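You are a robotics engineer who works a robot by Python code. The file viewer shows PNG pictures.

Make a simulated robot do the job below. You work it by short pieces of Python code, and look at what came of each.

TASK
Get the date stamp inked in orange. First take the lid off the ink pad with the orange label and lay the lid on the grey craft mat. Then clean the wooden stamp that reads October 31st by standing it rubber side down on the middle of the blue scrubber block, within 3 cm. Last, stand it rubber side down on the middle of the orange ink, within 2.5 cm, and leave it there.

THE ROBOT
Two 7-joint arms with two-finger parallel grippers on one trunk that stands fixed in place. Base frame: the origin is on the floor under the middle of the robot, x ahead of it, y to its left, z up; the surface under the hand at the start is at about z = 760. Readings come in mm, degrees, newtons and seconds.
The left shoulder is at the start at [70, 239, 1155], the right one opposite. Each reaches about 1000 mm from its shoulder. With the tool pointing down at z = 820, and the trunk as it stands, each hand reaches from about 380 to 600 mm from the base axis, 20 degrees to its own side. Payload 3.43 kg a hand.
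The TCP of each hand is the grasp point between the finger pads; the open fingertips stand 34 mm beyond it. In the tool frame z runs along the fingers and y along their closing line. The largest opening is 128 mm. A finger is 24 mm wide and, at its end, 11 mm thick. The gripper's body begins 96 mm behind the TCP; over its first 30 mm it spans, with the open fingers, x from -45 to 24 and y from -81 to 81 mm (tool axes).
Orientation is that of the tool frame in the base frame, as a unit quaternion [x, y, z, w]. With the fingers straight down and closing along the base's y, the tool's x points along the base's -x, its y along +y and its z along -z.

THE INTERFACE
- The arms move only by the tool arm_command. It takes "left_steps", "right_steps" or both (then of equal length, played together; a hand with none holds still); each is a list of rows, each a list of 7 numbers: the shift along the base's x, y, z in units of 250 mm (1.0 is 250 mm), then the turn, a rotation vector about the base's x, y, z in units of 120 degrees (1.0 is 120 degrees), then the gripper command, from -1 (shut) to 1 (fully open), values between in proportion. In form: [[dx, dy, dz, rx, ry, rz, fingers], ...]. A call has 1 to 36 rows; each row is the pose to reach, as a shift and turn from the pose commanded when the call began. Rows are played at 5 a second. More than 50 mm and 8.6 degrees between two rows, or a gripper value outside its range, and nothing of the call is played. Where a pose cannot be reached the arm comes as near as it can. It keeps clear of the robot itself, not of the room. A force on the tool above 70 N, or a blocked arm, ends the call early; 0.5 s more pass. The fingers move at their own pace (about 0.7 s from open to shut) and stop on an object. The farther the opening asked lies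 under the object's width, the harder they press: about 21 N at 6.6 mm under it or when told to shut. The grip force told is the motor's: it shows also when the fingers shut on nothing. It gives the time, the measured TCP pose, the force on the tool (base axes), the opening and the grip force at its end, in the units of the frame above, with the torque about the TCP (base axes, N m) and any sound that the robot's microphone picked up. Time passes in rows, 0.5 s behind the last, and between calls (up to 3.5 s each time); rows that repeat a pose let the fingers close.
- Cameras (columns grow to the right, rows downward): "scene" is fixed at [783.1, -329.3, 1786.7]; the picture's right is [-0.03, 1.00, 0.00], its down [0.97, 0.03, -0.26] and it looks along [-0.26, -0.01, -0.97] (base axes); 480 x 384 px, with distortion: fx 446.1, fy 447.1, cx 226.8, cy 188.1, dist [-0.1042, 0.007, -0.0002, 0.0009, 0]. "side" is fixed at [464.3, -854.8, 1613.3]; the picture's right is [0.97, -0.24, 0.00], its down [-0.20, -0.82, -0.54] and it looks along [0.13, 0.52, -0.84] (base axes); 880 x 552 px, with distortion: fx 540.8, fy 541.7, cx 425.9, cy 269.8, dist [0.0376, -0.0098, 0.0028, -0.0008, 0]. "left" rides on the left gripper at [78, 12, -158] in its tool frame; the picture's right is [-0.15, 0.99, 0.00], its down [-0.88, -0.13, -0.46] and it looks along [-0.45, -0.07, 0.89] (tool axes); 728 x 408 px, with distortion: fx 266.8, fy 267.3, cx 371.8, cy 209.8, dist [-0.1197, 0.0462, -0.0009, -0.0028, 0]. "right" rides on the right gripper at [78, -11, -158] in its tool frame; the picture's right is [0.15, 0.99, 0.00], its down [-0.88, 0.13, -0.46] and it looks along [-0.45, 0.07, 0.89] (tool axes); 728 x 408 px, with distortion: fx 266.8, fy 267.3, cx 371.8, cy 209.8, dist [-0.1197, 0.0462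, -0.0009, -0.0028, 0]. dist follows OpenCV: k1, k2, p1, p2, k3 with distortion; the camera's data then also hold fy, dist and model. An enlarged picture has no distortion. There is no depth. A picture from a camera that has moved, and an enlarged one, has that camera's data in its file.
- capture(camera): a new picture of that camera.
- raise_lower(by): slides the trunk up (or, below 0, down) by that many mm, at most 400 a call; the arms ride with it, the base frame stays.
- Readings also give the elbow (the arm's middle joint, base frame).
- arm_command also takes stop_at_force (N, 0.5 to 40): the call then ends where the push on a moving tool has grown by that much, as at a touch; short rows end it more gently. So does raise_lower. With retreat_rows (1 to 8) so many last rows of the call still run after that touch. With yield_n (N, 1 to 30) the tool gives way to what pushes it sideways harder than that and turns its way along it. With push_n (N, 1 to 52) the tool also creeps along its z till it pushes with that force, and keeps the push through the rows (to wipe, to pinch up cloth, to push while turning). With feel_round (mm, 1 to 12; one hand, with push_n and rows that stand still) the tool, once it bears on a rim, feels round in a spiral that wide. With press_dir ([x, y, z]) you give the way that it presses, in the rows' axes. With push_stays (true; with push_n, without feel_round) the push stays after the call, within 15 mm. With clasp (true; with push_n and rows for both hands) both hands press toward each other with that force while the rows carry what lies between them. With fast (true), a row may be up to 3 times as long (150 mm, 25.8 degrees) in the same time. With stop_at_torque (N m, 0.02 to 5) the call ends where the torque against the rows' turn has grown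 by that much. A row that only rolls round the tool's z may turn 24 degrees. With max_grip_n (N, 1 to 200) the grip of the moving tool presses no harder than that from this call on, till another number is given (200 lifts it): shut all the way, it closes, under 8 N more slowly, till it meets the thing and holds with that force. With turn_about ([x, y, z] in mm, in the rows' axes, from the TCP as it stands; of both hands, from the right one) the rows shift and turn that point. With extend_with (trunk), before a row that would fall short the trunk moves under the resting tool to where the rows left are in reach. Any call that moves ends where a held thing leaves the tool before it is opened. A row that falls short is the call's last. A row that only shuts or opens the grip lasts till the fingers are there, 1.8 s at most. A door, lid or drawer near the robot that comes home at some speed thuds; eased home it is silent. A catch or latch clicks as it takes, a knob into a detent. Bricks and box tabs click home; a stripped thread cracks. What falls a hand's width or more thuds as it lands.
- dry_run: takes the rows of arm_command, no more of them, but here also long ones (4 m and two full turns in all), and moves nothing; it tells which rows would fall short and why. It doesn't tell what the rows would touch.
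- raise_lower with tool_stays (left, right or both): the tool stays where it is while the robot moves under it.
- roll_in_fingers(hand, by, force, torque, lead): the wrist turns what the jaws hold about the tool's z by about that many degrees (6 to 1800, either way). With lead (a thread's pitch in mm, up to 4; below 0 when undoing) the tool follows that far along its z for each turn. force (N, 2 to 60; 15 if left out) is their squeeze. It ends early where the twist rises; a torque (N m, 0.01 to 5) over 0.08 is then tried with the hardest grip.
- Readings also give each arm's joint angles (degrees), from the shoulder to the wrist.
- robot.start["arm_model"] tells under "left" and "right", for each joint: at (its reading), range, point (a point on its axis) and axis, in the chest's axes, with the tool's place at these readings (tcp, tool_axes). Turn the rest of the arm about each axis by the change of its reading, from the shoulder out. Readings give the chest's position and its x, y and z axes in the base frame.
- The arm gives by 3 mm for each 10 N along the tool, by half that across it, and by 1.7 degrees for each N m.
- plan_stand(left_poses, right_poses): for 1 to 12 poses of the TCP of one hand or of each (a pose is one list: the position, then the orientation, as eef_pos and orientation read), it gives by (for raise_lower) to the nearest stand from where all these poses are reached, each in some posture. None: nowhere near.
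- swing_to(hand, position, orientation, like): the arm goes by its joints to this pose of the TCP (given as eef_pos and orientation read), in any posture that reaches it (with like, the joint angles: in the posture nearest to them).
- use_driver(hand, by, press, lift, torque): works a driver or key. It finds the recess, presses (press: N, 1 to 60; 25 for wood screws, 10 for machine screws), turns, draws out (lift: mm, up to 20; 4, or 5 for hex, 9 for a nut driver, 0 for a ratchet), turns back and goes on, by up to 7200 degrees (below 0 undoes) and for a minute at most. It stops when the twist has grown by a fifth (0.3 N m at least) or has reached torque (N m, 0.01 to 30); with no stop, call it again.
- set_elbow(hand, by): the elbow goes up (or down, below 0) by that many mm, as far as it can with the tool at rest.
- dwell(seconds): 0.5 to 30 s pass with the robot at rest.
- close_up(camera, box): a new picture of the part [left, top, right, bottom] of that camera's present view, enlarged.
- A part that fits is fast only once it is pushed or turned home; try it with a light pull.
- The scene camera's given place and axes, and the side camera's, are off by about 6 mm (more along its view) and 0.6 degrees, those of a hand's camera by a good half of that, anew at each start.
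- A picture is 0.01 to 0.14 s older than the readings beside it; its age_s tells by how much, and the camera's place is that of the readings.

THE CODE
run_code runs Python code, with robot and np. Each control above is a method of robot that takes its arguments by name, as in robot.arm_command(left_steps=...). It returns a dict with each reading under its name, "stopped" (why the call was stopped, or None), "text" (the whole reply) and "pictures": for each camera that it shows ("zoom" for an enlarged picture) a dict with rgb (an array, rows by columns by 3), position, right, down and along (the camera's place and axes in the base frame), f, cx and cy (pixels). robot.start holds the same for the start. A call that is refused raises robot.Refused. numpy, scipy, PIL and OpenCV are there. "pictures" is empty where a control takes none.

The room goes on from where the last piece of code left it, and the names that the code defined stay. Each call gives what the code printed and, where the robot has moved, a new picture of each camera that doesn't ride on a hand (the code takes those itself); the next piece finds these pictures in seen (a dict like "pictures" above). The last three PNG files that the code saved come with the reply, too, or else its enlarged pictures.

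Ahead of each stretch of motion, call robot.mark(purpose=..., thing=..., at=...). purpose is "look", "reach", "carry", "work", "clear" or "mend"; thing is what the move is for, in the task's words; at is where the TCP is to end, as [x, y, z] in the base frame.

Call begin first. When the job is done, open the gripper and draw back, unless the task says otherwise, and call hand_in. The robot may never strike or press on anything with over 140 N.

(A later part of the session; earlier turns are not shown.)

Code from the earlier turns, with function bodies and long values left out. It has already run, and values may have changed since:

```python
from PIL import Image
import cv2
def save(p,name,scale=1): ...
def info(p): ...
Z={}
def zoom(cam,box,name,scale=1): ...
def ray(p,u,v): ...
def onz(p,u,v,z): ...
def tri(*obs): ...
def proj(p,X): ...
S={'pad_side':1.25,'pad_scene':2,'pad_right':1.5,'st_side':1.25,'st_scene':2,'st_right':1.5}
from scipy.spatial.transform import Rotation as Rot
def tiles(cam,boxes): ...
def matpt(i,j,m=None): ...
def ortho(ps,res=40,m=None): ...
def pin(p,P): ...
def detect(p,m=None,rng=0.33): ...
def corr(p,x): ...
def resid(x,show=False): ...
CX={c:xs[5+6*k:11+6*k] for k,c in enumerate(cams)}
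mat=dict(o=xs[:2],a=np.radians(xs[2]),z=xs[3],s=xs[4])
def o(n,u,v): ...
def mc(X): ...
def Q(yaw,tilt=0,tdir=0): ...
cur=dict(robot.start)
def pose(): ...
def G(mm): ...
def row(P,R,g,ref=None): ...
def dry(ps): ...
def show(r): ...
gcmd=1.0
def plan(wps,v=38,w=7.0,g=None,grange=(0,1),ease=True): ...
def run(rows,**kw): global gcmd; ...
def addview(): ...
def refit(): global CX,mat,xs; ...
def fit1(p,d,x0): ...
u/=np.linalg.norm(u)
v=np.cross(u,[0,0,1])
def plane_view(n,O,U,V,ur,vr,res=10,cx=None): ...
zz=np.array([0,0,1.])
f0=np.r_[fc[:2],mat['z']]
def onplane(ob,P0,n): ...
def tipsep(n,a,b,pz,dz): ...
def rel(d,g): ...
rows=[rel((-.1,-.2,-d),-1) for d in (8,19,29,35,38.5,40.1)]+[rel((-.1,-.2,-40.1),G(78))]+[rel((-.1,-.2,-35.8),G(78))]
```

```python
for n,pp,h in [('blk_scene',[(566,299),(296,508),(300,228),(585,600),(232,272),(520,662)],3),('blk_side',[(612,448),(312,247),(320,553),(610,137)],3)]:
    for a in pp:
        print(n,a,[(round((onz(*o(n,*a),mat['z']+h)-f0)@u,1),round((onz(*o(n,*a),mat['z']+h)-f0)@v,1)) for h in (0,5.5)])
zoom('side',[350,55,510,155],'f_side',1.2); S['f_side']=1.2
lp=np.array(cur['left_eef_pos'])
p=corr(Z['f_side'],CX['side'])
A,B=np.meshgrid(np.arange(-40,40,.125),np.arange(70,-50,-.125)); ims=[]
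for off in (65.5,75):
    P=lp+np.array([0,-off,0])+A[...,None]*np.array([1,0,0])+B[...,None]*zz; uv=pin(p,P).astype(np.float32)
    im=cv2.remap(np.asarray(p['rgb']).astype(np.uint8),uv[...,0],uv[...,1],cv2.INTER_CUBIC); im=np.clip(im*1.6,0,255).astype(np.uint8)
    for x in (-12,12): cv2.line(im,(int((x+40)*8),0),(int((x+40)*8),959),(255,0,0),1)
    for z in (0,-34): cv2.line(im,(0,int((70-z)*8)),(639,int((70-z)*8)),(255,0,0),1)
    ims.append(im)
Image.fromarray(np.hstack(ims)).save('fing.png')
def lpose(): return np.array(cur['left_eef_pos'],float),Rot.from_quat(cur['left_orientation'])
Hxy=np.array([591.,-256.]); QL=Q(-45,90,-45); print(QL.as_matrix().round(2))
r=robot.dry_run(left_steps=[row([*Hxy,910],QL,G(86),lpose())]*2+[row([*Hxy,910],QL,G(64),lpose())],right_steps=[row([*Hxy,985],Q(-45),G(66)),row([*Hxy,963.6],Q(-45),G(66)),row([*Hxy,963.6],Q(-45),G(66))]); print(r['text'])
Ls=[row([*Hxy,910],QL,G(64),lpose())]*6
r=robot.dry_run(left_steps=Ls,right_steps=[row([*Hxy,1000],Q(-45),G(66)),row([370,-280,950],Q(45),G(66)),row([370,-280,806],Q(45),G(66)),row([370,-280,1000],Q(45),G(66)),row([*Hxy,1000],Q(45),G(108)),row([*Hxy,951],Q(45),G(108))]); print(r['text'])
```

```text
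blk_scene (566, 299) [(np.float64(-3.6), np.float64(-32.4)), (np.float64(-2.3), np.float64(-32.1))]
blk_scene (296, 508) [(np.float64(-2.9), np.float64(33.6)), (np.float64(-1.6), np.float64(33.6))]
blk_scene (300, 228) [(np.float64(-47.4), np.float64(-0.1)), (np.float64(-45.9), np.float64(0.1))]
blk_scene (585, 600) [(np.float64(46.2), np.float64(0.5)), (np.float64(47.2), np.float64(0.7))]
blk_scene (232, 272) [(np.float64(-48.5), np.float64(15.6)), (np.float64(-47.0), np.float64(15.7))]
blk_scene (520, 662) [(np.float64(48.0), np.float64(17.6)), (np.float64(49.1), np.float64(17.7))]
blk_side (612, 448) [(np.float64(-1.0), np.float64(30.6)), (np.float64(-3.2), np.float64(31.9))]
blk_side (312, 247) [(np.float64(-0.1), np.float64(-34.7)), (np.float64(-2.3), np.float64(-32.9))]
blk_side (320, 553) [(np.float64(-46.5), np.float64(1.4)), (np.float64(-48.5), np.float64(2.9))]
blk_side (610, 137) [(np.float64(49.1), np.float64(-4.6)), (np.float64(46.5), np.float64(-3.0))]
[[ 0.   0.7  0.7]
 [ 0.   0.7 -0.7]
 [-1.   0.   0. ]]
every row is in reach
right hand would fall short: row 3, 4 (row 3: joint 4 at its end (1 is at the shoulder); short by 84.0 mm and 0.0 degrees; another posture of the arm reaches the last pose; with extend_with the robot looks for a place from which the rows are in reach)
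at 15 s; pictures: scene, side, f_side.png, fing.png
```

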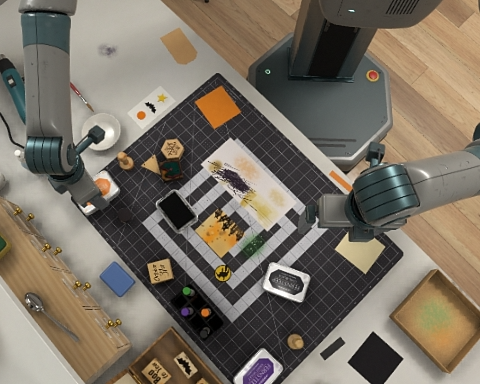

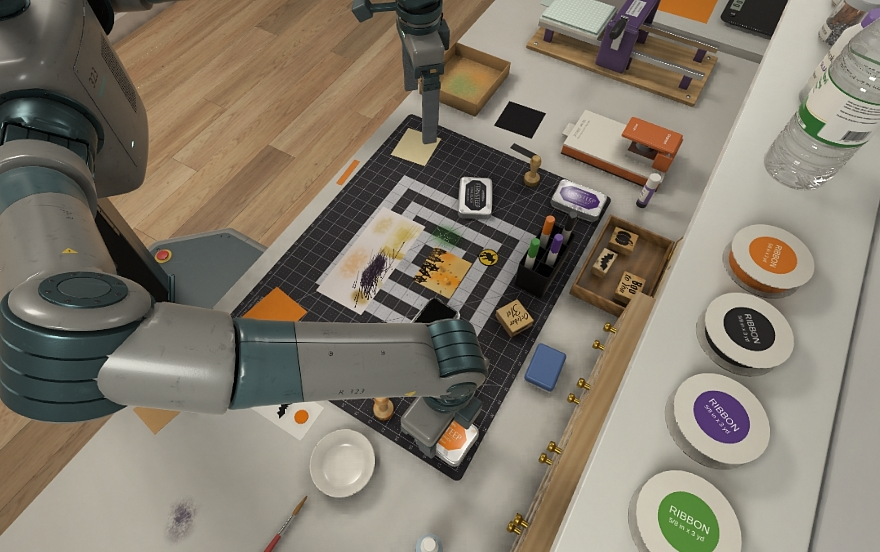

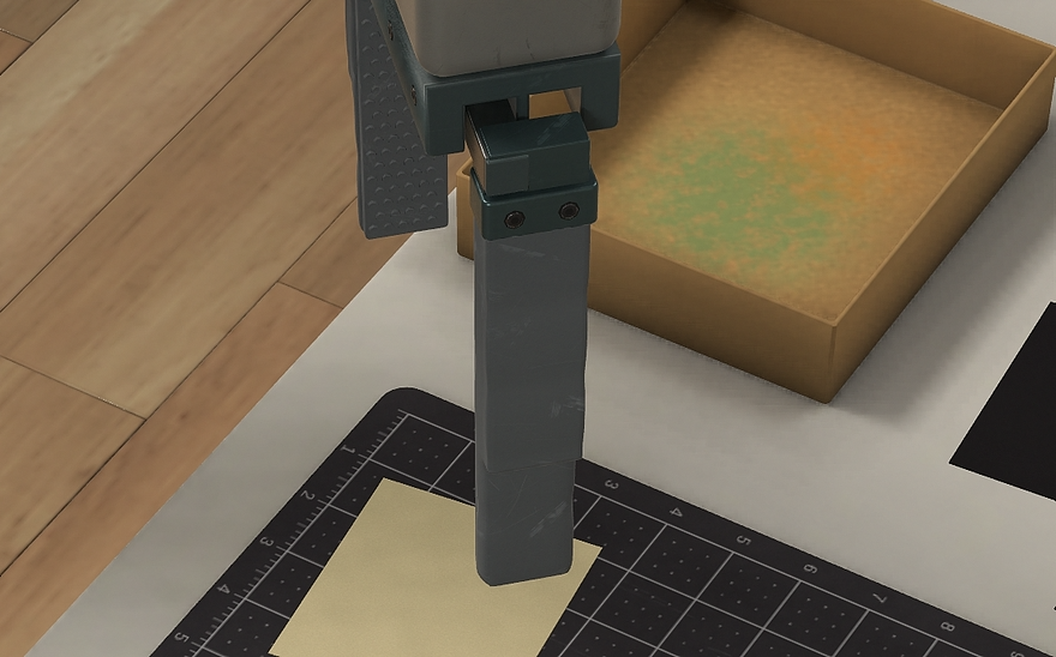

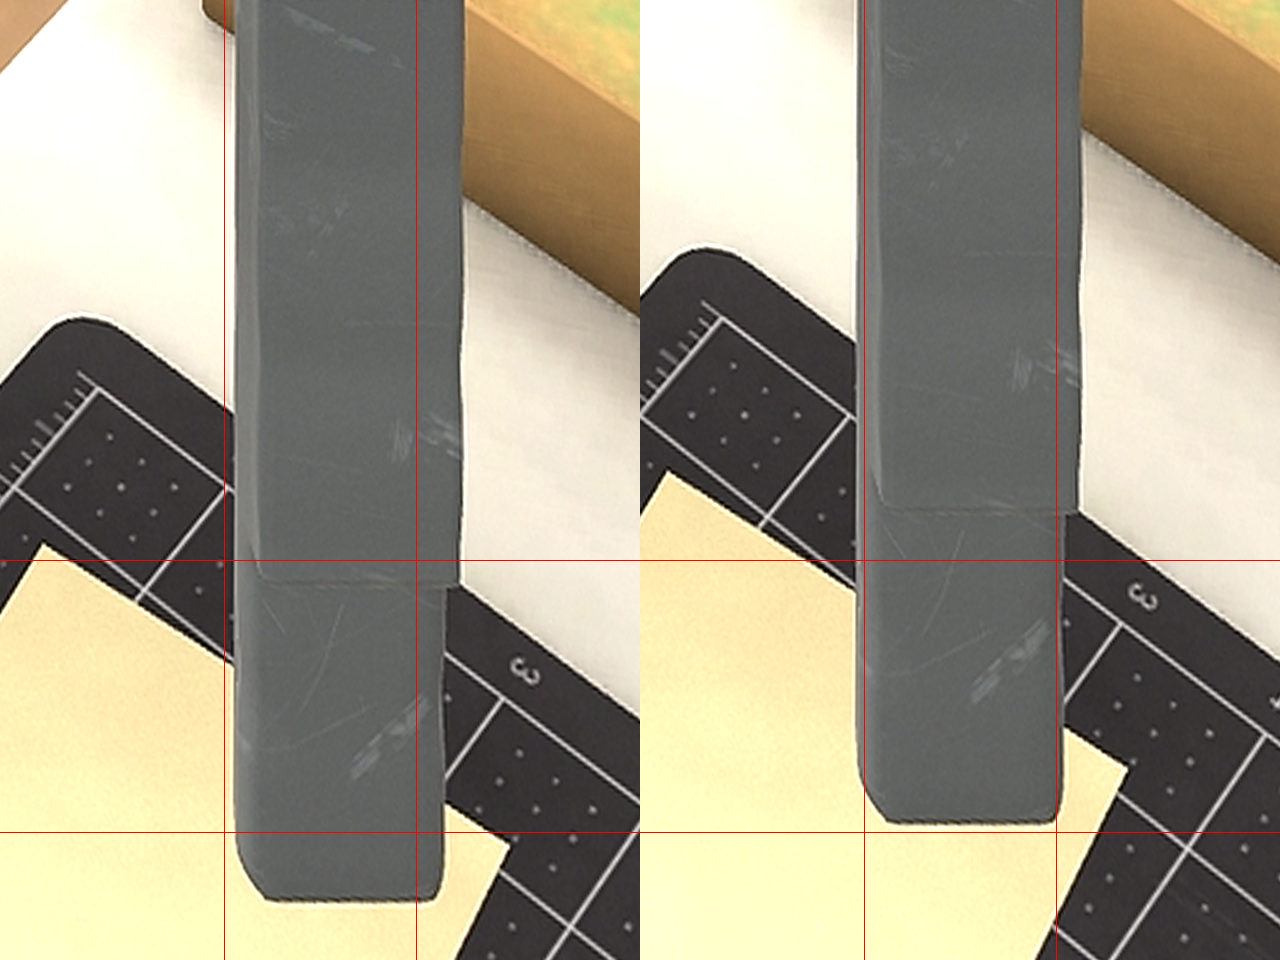

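```python
for Hxy,yaw in [((650,-235),-62),((630,-215),-51)]:
    QL=Q(yaw,90,yaw); print(Hxy,yaw,mc([*Hxy,0]))
    for E in (60,90,120):
        LP=matpt(E/25.36,418/25.36)[:2]
        rs=[([*Hxy,985],Q(yaw)),([*Hxy,963.6],Q(yaw)),([*Hxy,995],Q(yaw)),([520,-270,980],Q(0)),([*LP,870],Q(45)),([*LP,806],Q(45)),([*LP,880],Q(45)),([520,-260,1000],Q(yaw+90)),([*Hxy,1000],Q(yaw+90)),([*Hxy,951],Q(yaw+90)),([*Hxy,980],Q(yaw+90)),([541,-641,880],Q(39)),([541,-641,800],Q(39)),([705,-483,804],Q(16,15,16)),([728,-572,820],Q(-45,15,-45))]
        r=robot.dry_run(left_steps=[row([*Hxy,910],QL,G(64),lpose())]*len(rs),right_steps=[row(P,R,G(66)) for P,R in rs]); print(E,LP,r['text'])
```

```text
(650, -235) -62 [245.8 253.    0. ]
60 [ 402.1 -249.7] every row is in reach
90 [ 423.3 -228.5] every row is in reach
120 [ 444.5 -207.3] every row is in reach
(630, -215) -51 [245.8 281.3   0. ]
60 [ 402.1 -249.7] every row is in reach
90 [ 423.3 -228.5] every row is in reach
120 [ 444.5 -207.3] every row is in reach
at 15 s; pictures: scene, side
```

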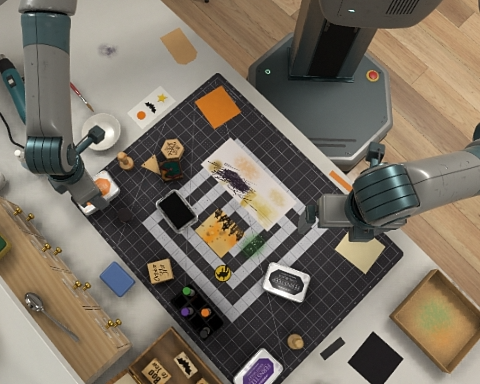

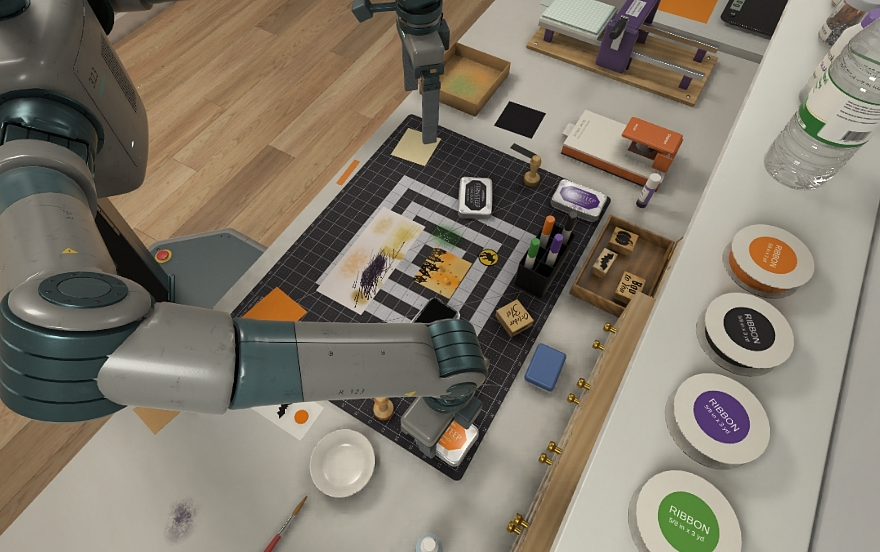

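```python
lg=1.0
def lplan(wps,**kw):
    global pose,gcmd
    sp,sg=pose,gcmd; pose,gcmd=lpose,lg
    try: return plan(wps,**kw)
    finally: pose,gcmd=sp,sg
def lshow(r): print('LEFT pos',r['left_eef_pos'],'q',r['left_orientation'],'F',r['left_ft_force'],'gap',r['left_finger_gap'],'grip',r['left_grasp_force'],'joints',r['left_joint angles'],'elbow',r['left_elbow'])
def both(lr,rr=None,**kw):
    global gcmd,lg
    if rr is not None:
        n=max(len(lr),len(rr)); lr=lr+[lr[-1]]*(n-len(lr)); rr=rr+[rr[-1]]*(n-len(rr)); kw['right_steps']=[[float(x) for x in q] for q in rr]; gcmd=rr[-1][6]
    r=robot.arm_command(left_steps=[[float(x) for x in q] for q in lr],**kw); lg=lr[-1][6]; show(r); lshow(r); return r
Hxy=np.array([645.,-220.]); QL=Q(-51,90,-51)
lr=lplan([([*Hxy,910],QL)],g=G(84),w=7.5)
rr=plan([([548,-612,880],Q(-51)),([592,-430,970],Q(-51)),([636,-255,986],Q(-51)),([*Hxy,975],Q(-51))],v=27)
print(len(lr),len(rr))
n=max(len(lr),len(rr)); t=robot.dry_run(left_steps=lr+[lr[-1]]*(n-len(lr)),right_steps=rr+[rr[-1]]*(n-len(rr)))['text']; print(t)
if t.startswith('every'):
    robot.mark(purpose='carry',thing='ink pad with the orange label, to the left hand that will hold its base',at=[645,-220,963])
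    both(lr,rr,max_grip_n=16)
    save(robot.capture(camera='left')['pictures']['left'],'l1.png',1.3)
    zoom('left',[270,90,490,230],'n_left',1.6); S['n_left']=1.6
    zoom('right',[230,70,520,280],'n_right',1.5); S['n_right']=1.5
```

```text
16 20
every row is in reach
stopped: None | t 19.9 pos [644.5, -219.0, 975.5] q [0.432, 0.902, -0.001, 0.002] F [-0.3, 0.0, -0.2] gap 65.8 grip 13.2 joints [-58.5, 146.4, 64.1, 90.1, 115.6, -83.5, 100.3] elbow [393.7, -454.4, 1237.3]
LEFT pos [644.5, -219.7, 908.9] q [0.304, 0.639, -0.304, 0.638] F [0.2, 0.3, 0.0] gap 83.6 grip 0.1 joints [64.0, 12.3, -81.4, 104.9, -13.3, -38.6, 76.1] elbow [453.3, 300.0, 872.9]
at 20 s; pictures: scene, side, l1.png, n_left.png, n_right.png
```

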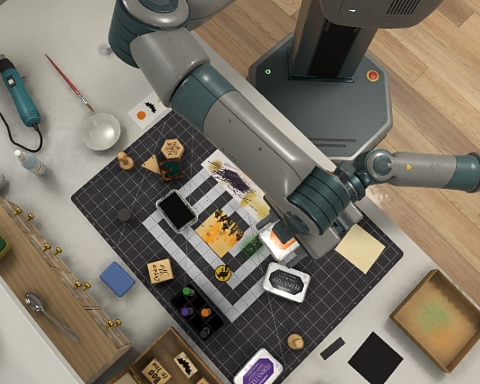

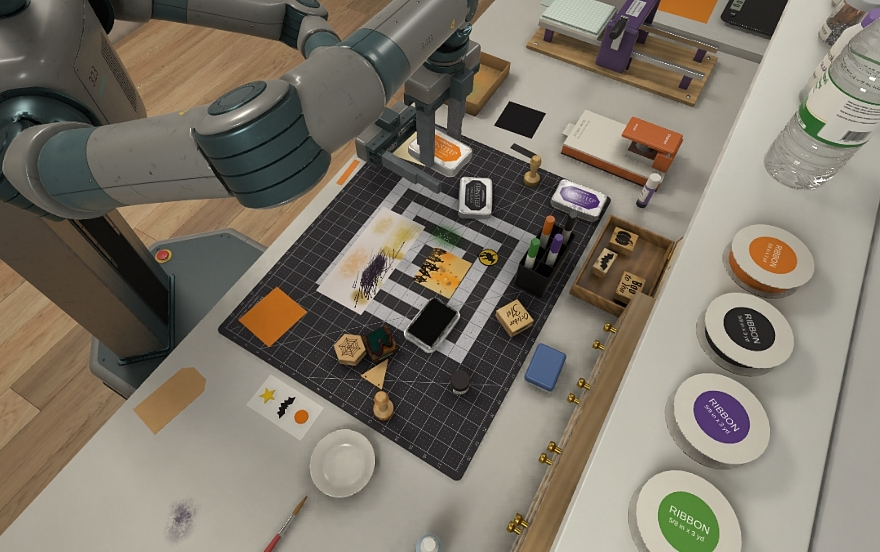

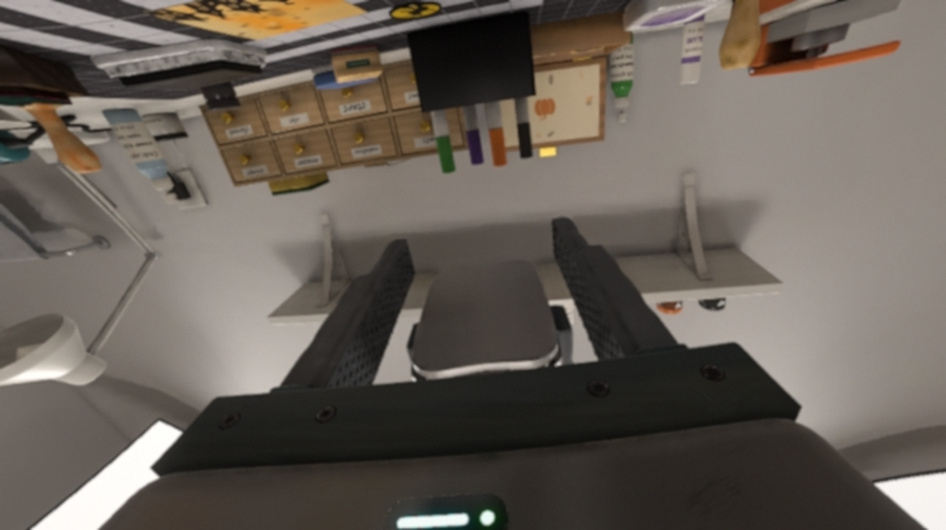

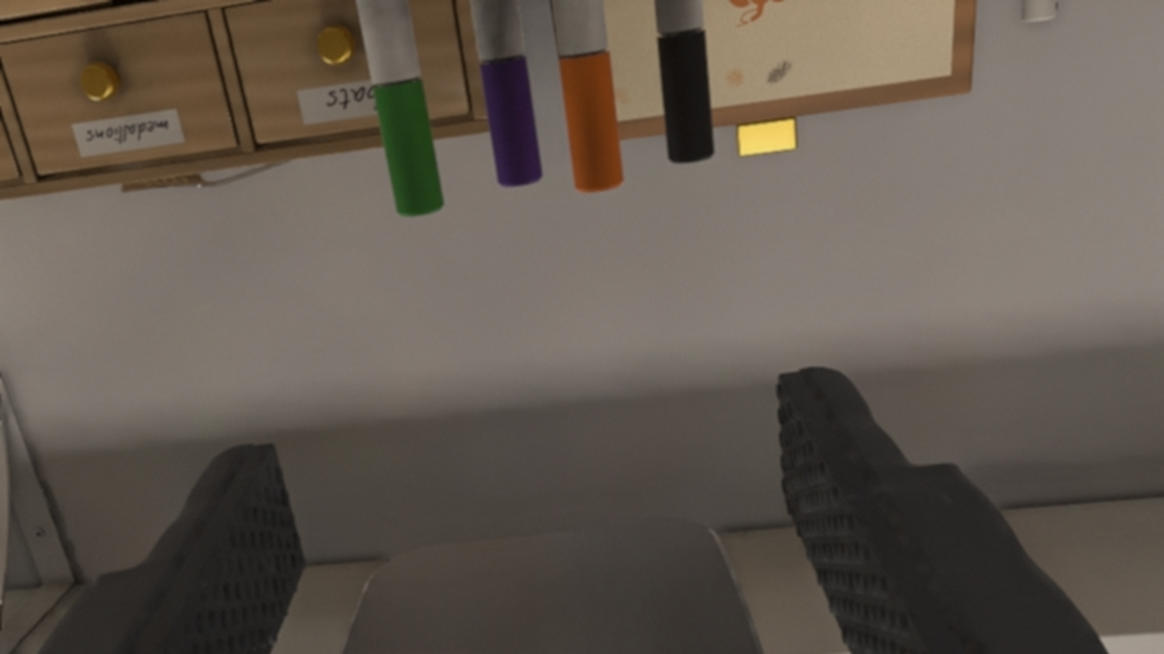

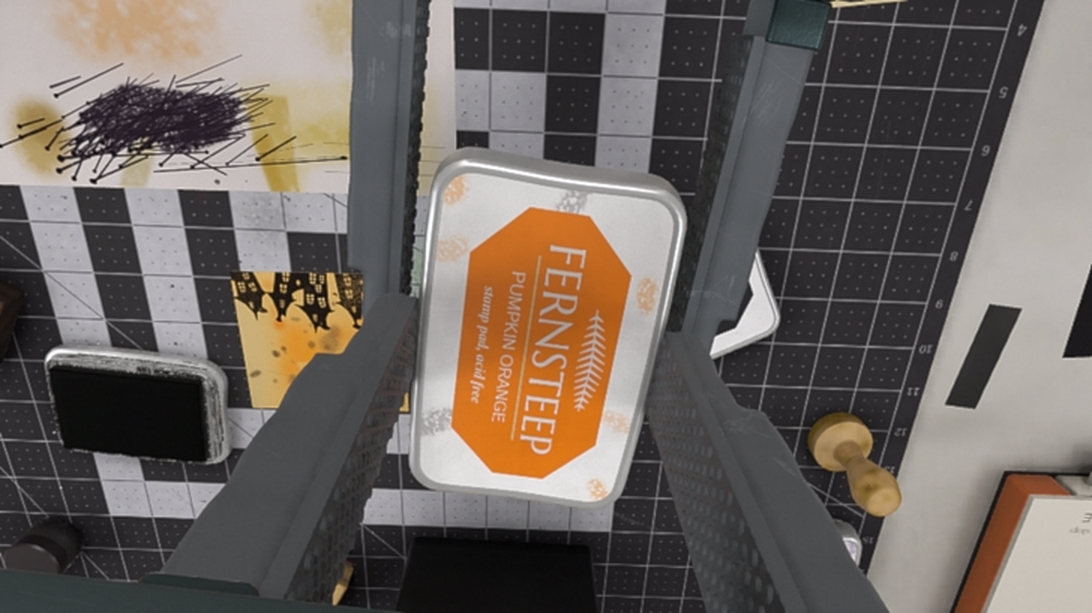

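```python
zoom('left',[250,160,500,300],'n_left',1.6)
im=np.asarray(Image.open('n_left.png')).astype(float); Image.fromarray(np.clip(255*(im/255)**.6,0,255).astype(np.uint8)).save('n_left.png')
zoom('side',[360,115,500,203],'n_side',1.3); S['n_side']=1.3
zoom('scene',[245,205,325,269],'n_scene',2); S['n_scene']=2
```

```text
at 20 s; pictures: n_left.png, n_side.png, n_scene.png
```

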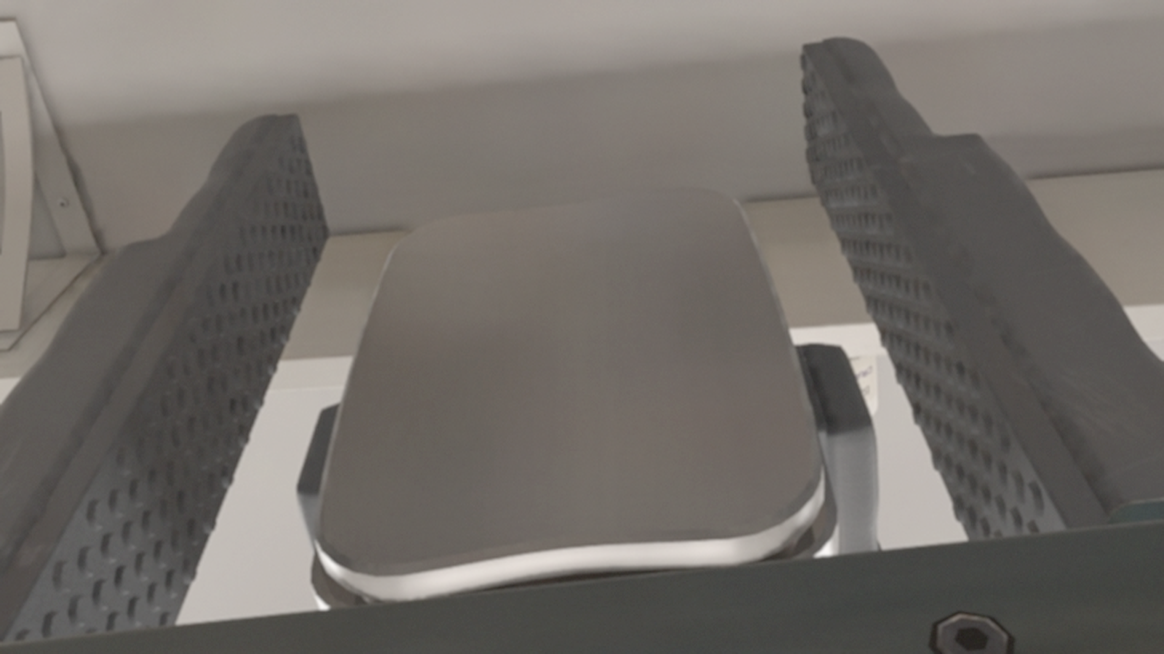

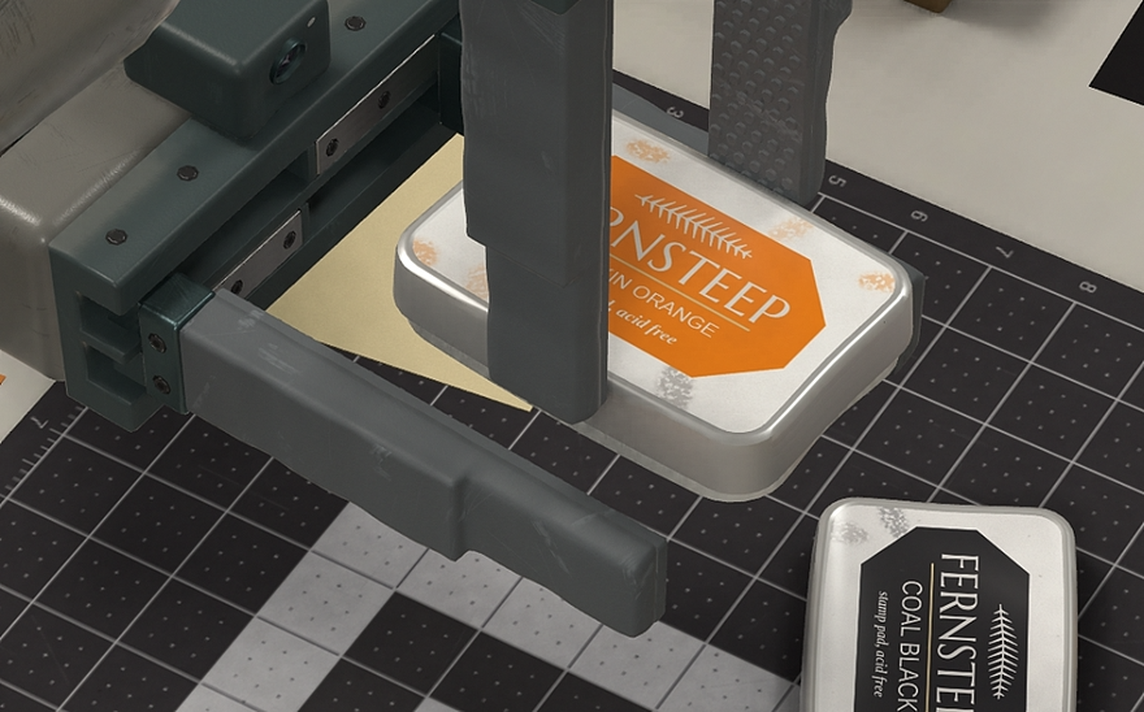

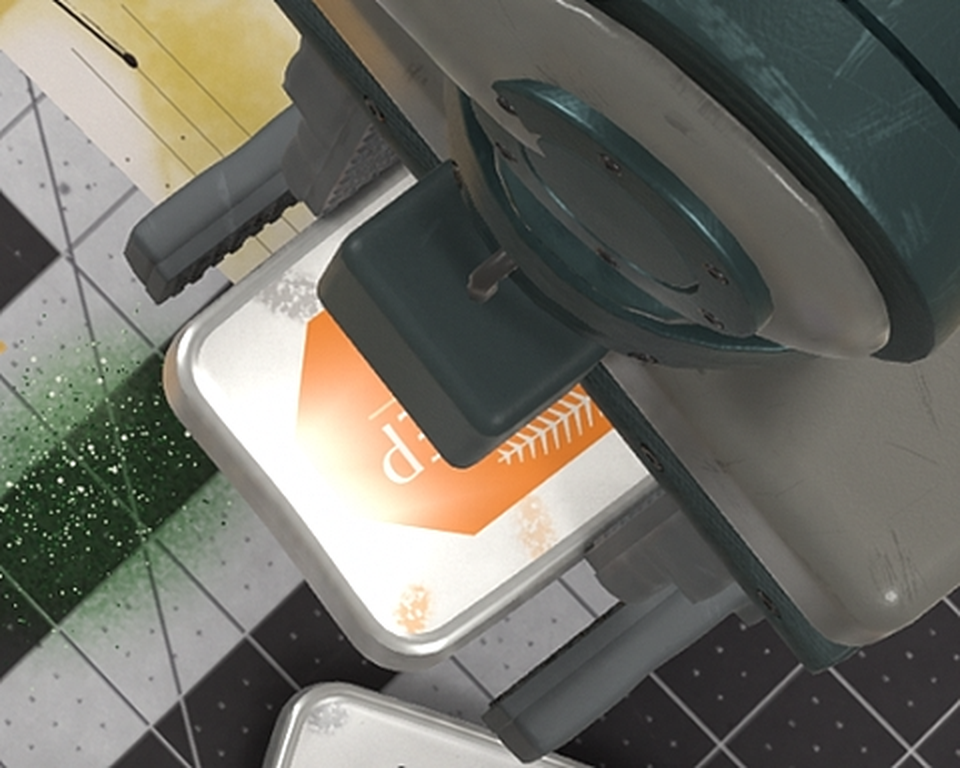

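```python
lp,lR=lpose()
def lt(X): return lR.inv().apply(X-lp)
for nm,a,b in [('labelH',(811,260),(474,535)),('labelE',(696,378),(308,322)),('smudge',(876,281),(414,607)),('tip top inner',(665,540),(157,262)),('tip bottom inner',(664,612),(160,305))]:
    X,e=tri(o('n_side',*a),o('n_scene',*b)); print(nm,X,np.array(e),lt(X))
ly=lR.apply([0,1,0])
for a,s in [((328,235),-1),((250,440),-1),((180,620),-1),((810,180),1),((893,365),1),((967,540),1),((297,114),-1),((803,45),1)]:
    print(a,lt(onplane(o('n_left',*a),lp+s*42.6*ly,ly)))
for z in (926,928,930):
    P=[lt(onz(*o('n_left',*a),z)) for a in [(350,375),(790,330),(560,203),(560,548)]]; print(z,P,P[1][1]-P[0][1],P[2][2]-P[3][2])
```

```text
labelH [ 676.1 -226.3  947.4] [0.2 0.2] [-38.5  20.3  24.9]
labelE [ 643.6 -252.6  947.6] [0.6 0.6] [-38.7 -21.4  25. ]
smudge [ 687.5 -235.6  947.7] [0.2 0.2] [-38.9  23.3  39.4]
tip top inner [ 631.3 -275.4  926.4] [0.9 0.9] [-17.5 -45.3  34.9]
tip bottom inner [ 633.3 -272.7  899.8] [0.1 0.1] [  9.1 -42.1  34.1]
(328, 235) [-11.3 -42.6  24.7]
(250, 440) [-12.  -42.6 -32.6]
(180, 620) [-12.  -42.6 -64.1]
(810, 180) [-19.7  42.6  39.2]
(893, 365) [-18.2  42.6 -23.7]
(967, 540) [-18.9  42.6 -57.4]
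(297, 114) [ 11.1 -42.6  25.2]
(803, 45) [ 6.4 42.6 38.5]
926 [array([-17.1, -33.9, -11.8]), array([-17.1,  30.5, -13.8]), array([-17.1,  -3. ,  37.8]), array([-17. ,  -2.3, -53.7])] 64.36658450826847 91.53342907447339
928 [array([-19.1, -34.9,  -8.6]), array([-19.1,  30.8, -10.7]), array([-19.2,  -3.3,  42.1]), array([-19. ,  -2.6, -51.4])] 65.74878495668088 93.49900714076355
930 [array([-21.1, -35.9,  -5.5]), array([-21.1,  31.2,  -7.6]), array([-21.2,  -3.7,  46.3]), array([-21. ,  -2.9, -49.2])] 67.13098540509327 95.46458520705357
at 20 s; pictures: none, as the robot has not moved
```

```python
robot.mark(purpose='reach',thing='base of the ink pad with the orange label',at=[645,-220,964])
rr=[rel((0,0,-d),-1) for d in (4,8.5,11.2)]
lr=[rel((0,0,0),G(g)) for g in (81,77,74)]+[rel((0,0,0),-1)]
both(lr,rr,max_grip_n=18)
def bright(n):
    im=np.asarray(Image.open(n+'.png')).astype(float); Image.fromarray(np.clip(255*(im/255)**.6,0,255).astype(np.uint8)).save(n+'.png')
zoom('left',[250,160,500,300],'n_left',1.6); bright('n_left')
zoom('side',[380,125,490,194],'n_side',1.3); bright('n_side')
```

```text
stopped: None | t 21.7 pos [643.7, -218.5, 964.7] q [0.431, 0.902, 0.0, 0.003] F [1.7, 0.9, 0.5] gap 65.8 grip 13.7 joints [-59.0, 146.2, 63.5, 90.9, 114.9, -82.1, 100.7] elbow [396.2, -453.2, 1235.7]
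LEFT pos [643.9, -218.3, 910.2] q [0.306, 0.638, -0.305, 0.638] F [-2.2, -1.5, -0.3] gap 66.1 grip 16.3 joints [64.2, 12.4, -81.4, 105.1, -13.1, -38.6, 75.9] elbow [454.3, 298.5, 874.0]
at 22 s; pictures: scene, side, n_left.png, n_side.png
```

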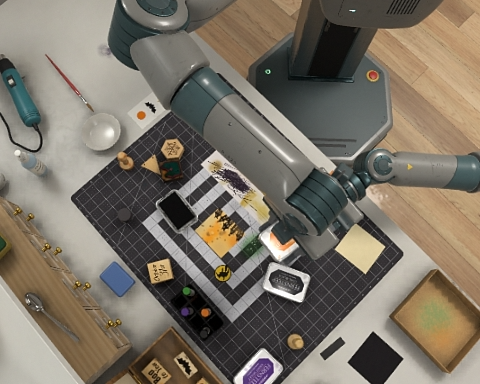

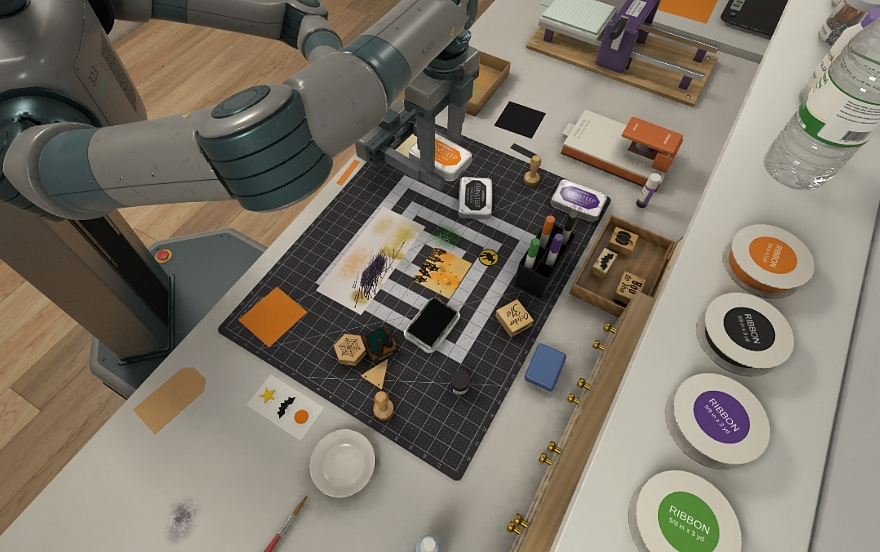

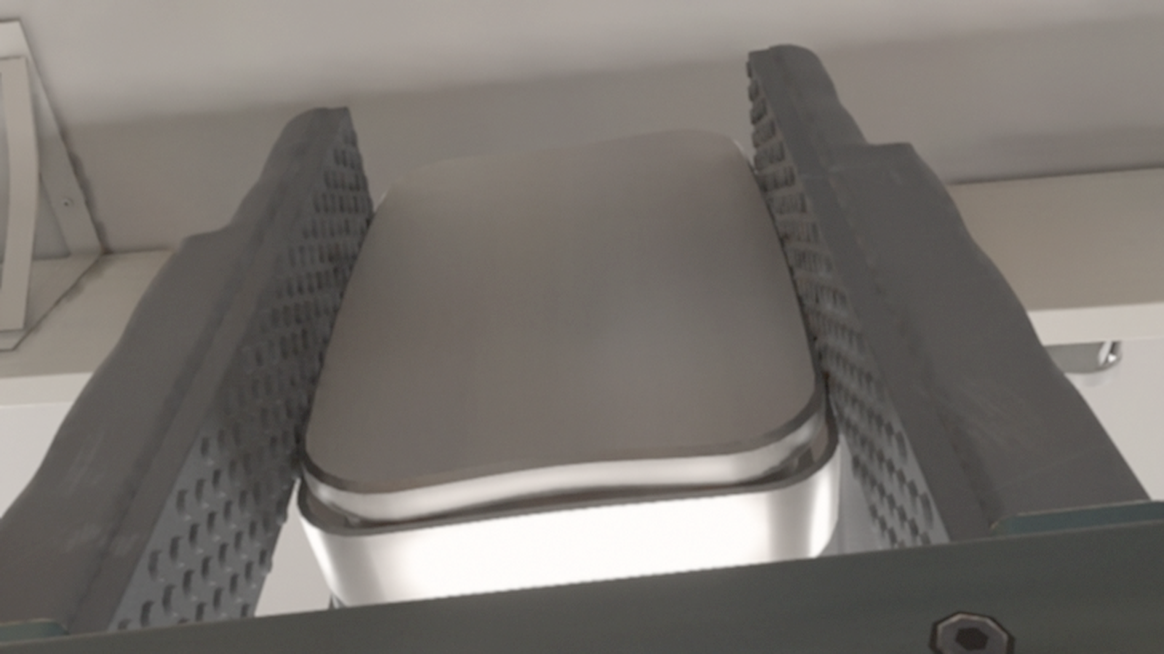

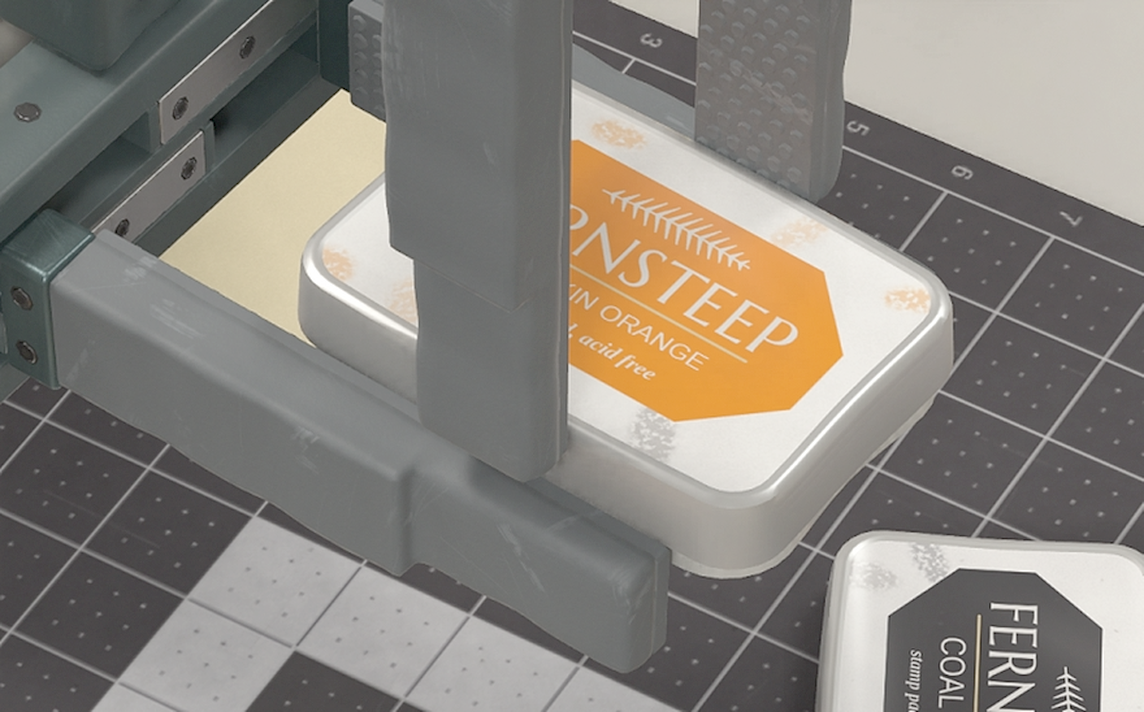

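```python
lp,lR=lpose(); ly=lR.apply([0,1,0]); lz=lR.apply([0,0,1])
for off in (-1.5,-2,-2.5):
  print('off',off)
  for a,s in [((297,480),-1),((255,612),-1),((848,455),1),((875,547),1),((347,108),-1),((110,628),-1),((750,53),1),((946,541),1)]:
    print('  ',a,lt(onplane(o('n_left',*a),lp+(s*34.2+off)*ly,ly)))
for x in (5,7,9):
    P=[lt(onz(*o('n_left',*a),lp[2]+x)) for a in [(335,325),(796,280),(545,150),(565,463)]]; print(x,P,round(P[1][1]-P[0][1],1),round(P[2][2]-P[3][2],1))
for a in [(565,463),(568,488),(570,506)]: print(a,lt(onplane(o('n_left',*a),lp-51.4*lz,lz)))
# side camera: finger's top edge and the lid's lower edge
for a,y in [((670,547),-34.5),((330,350),-34.5),((115,236),-34.5),((667,632),-34.5),((690,562),-32.5),((676,421),-21.4)]: print('side',a,lt(onplane(o('n_side',*a),lp+y*ly,ly)))
zoom('left',[280,225,402,293],'p_left',1.6); bright('p_left')
zoom('left',[370,215,492,283],'q_left',1.6); bright('q_left')
```

```text
off -1.5
   (297, 480) [ -8.3 -35.7 -43.7]
   (255, 612) [ -8.3 -35.7 -65.3]
   (848, 455) [-26.9  32.7 -27.6]
   (875, 547) [-29.2  32.7 -43.2]
   (347, 108) [ 13.8 -35.7  23.3]
   (110, 628) [ 13.8 -35.7 -89.1]
   (750, 53) [ 3.4 32.7 52.5]
   (946, 541) [ -0.2  32.7 -74.7]
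off -2
   (297, 480) [ -9.3 -36.2 -42.4]
   (255, 612) [ -9.2 -36.2 -64.2]
   (848, 455) [-24.7  32.2 -30.4]
   (875, 547) [-26.9  32.2 -45.7]
   (347, 108) [ 13.1 -36.2  25.4]
   (110, 628) [ 13.  -36.2 -88.4]
   (750, 53) [ 5.  32.2 47.9]
   (946, 541) [  1.5  32.2 -76.5]
off -2.5
   (297, 480) [-10.2 -36.7 -41.1]
   (255, 612) [-10.2 -36.7 -63.2]
   (848, 455) [-22.4  31.7 -33.2]
   (875, 547) [-24.6  31.7 -48.1]
   (347, 108) [ 12.4 -36.7  27.4]
   (110, 628) [ 12.3 -36.7 -87.6]
   (750, 53) [ 6.6 31.7 43.4]
   (946, 541) [  3.2  31.7 -78.3]
5 [array([ -5. , -35.6, -13.3]), array([ -5. ,  28.8, -17. ]), array([-5. , -6.5, 40.1]), array([ -5. ,  -2.7, -50.8])] 64.4 90.8
7 [array([ -7. , -36.7,  -9.8]), array([ -7. ,  29.2, -13.6]), array([-7. , -6.9, 44.9]), array([ -7. ,  -3. , -48.2])] 66.0 93.0
9 [array([ -9. , -37.8,  -6.3]), array([ -9. ,  29.7, -10.2]), array([-9. , -7.2, 49.7]), array([ -9. ,  -3.3, -45.6])] 67.5 95.2
(565, 463) [ -4.5  -2.6 -51.4]
(568, 488) [ -8.   -2.8 -51.4]
(570, 506) [-10.6  -2.9 -51.4]
side (670, 547) [-14.7 -34.5  35.9]
side (330, 350) [-15.6 -34.5 -34.6]
side (115, 236) [-13.6 -34.5 -81.1]
side (667, 632) [  6.2 -34.5  36. ]
side (690, 562) [-11.1 -32.5  38.6]
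side (676, 421) [-27.4 -21.4  27. ]
at 22 s; pictures: p_left.png, q_left.png
```

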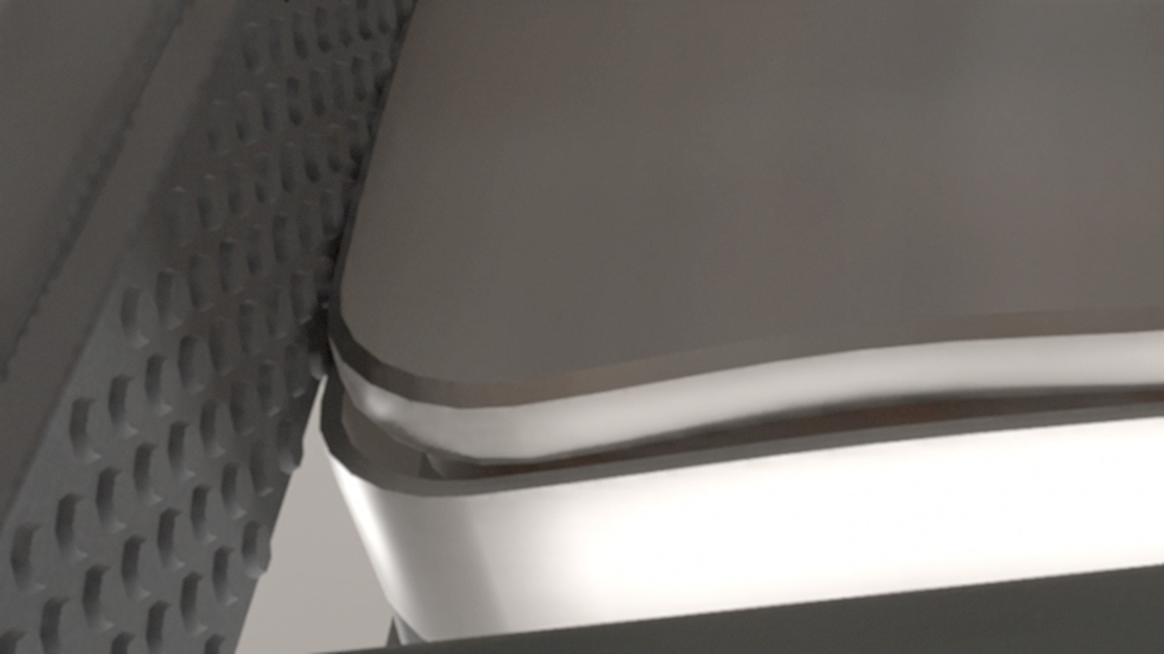

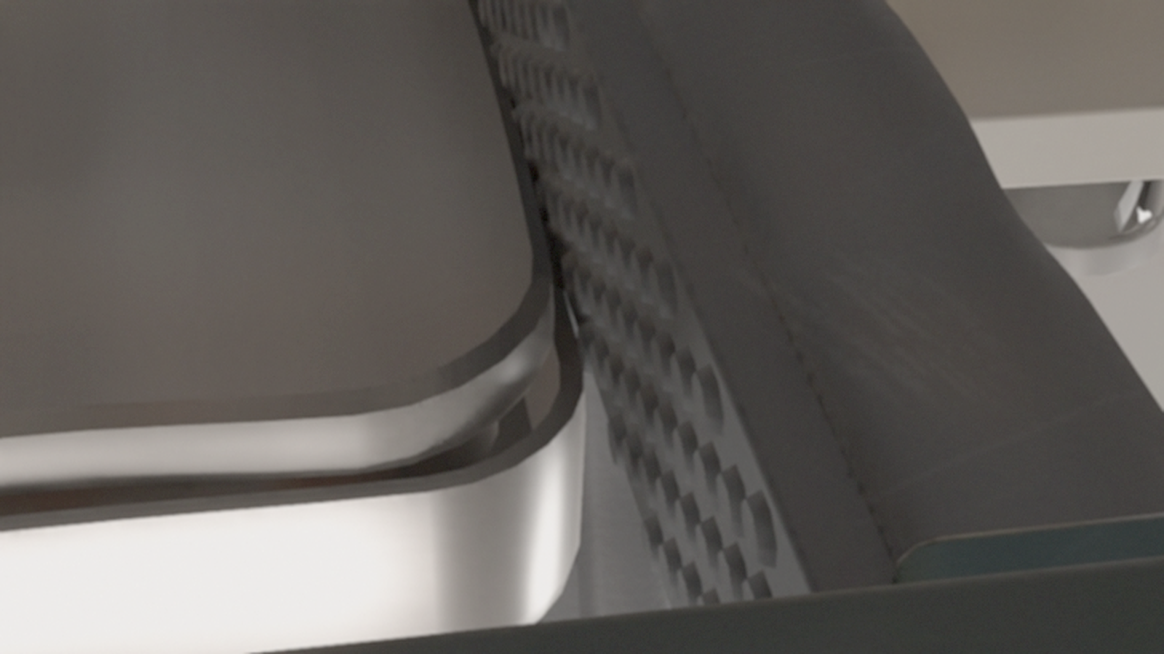

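```python
robot.mark(purpose='mend',thing='base of the ink pad with the orange label',at=[645,-220,966.5])
both([rel((0,0,0),G(71)),rel((0,0,0),G(71)),rel((0,0,0),G(71)),rel((0,0,0),G(70)),rel((0,0,0),-1)],[rel((0,0,0),-1),rel((0,0,0.3),-1),rel((.5,.4,2.0),-1),rel((.5,.4,2.1),-1),rel((.5,.4,2.1),-1)],max_grip_n=18)
zoom('left',[250,160,500,300],'n_left',1.4); bright('n_left'); S['n_left']=1.4
zoom('side',[380,125,490,194],'n_side',1.3); bright('n_side')
zoom('left',[280,225,402,293],'p_left',1.6); bright('p_left')
```

```text
stopped: None | t 23.1 pos [644.4, -219.7, 967.8] q [0.431, 0.902, 0.0, 0.001] F [1.2, 2.0, -0.3] gap 65.8 grip 14.3 joints [-59.0, 146.4, 63.5, 90.6, 115.1, -82.4, 100.4] elbow [399.3, -452.3, 1236.5]
LEFT pos [643.9, -218.3, 910.4] q [0.306, 0.638, -0.304, 0.638] F [-0.9, -1.7, -0.5] gap 63.8 grip 15.9 joints [64.2, 12.5, -81.4, 105.1, -13.0, -38.5, 75.8] elbow [454.3, 298.5, 874.0]
at 23 s; pictures: scene, side, n_left.png, n_side.png, p_left.png
```

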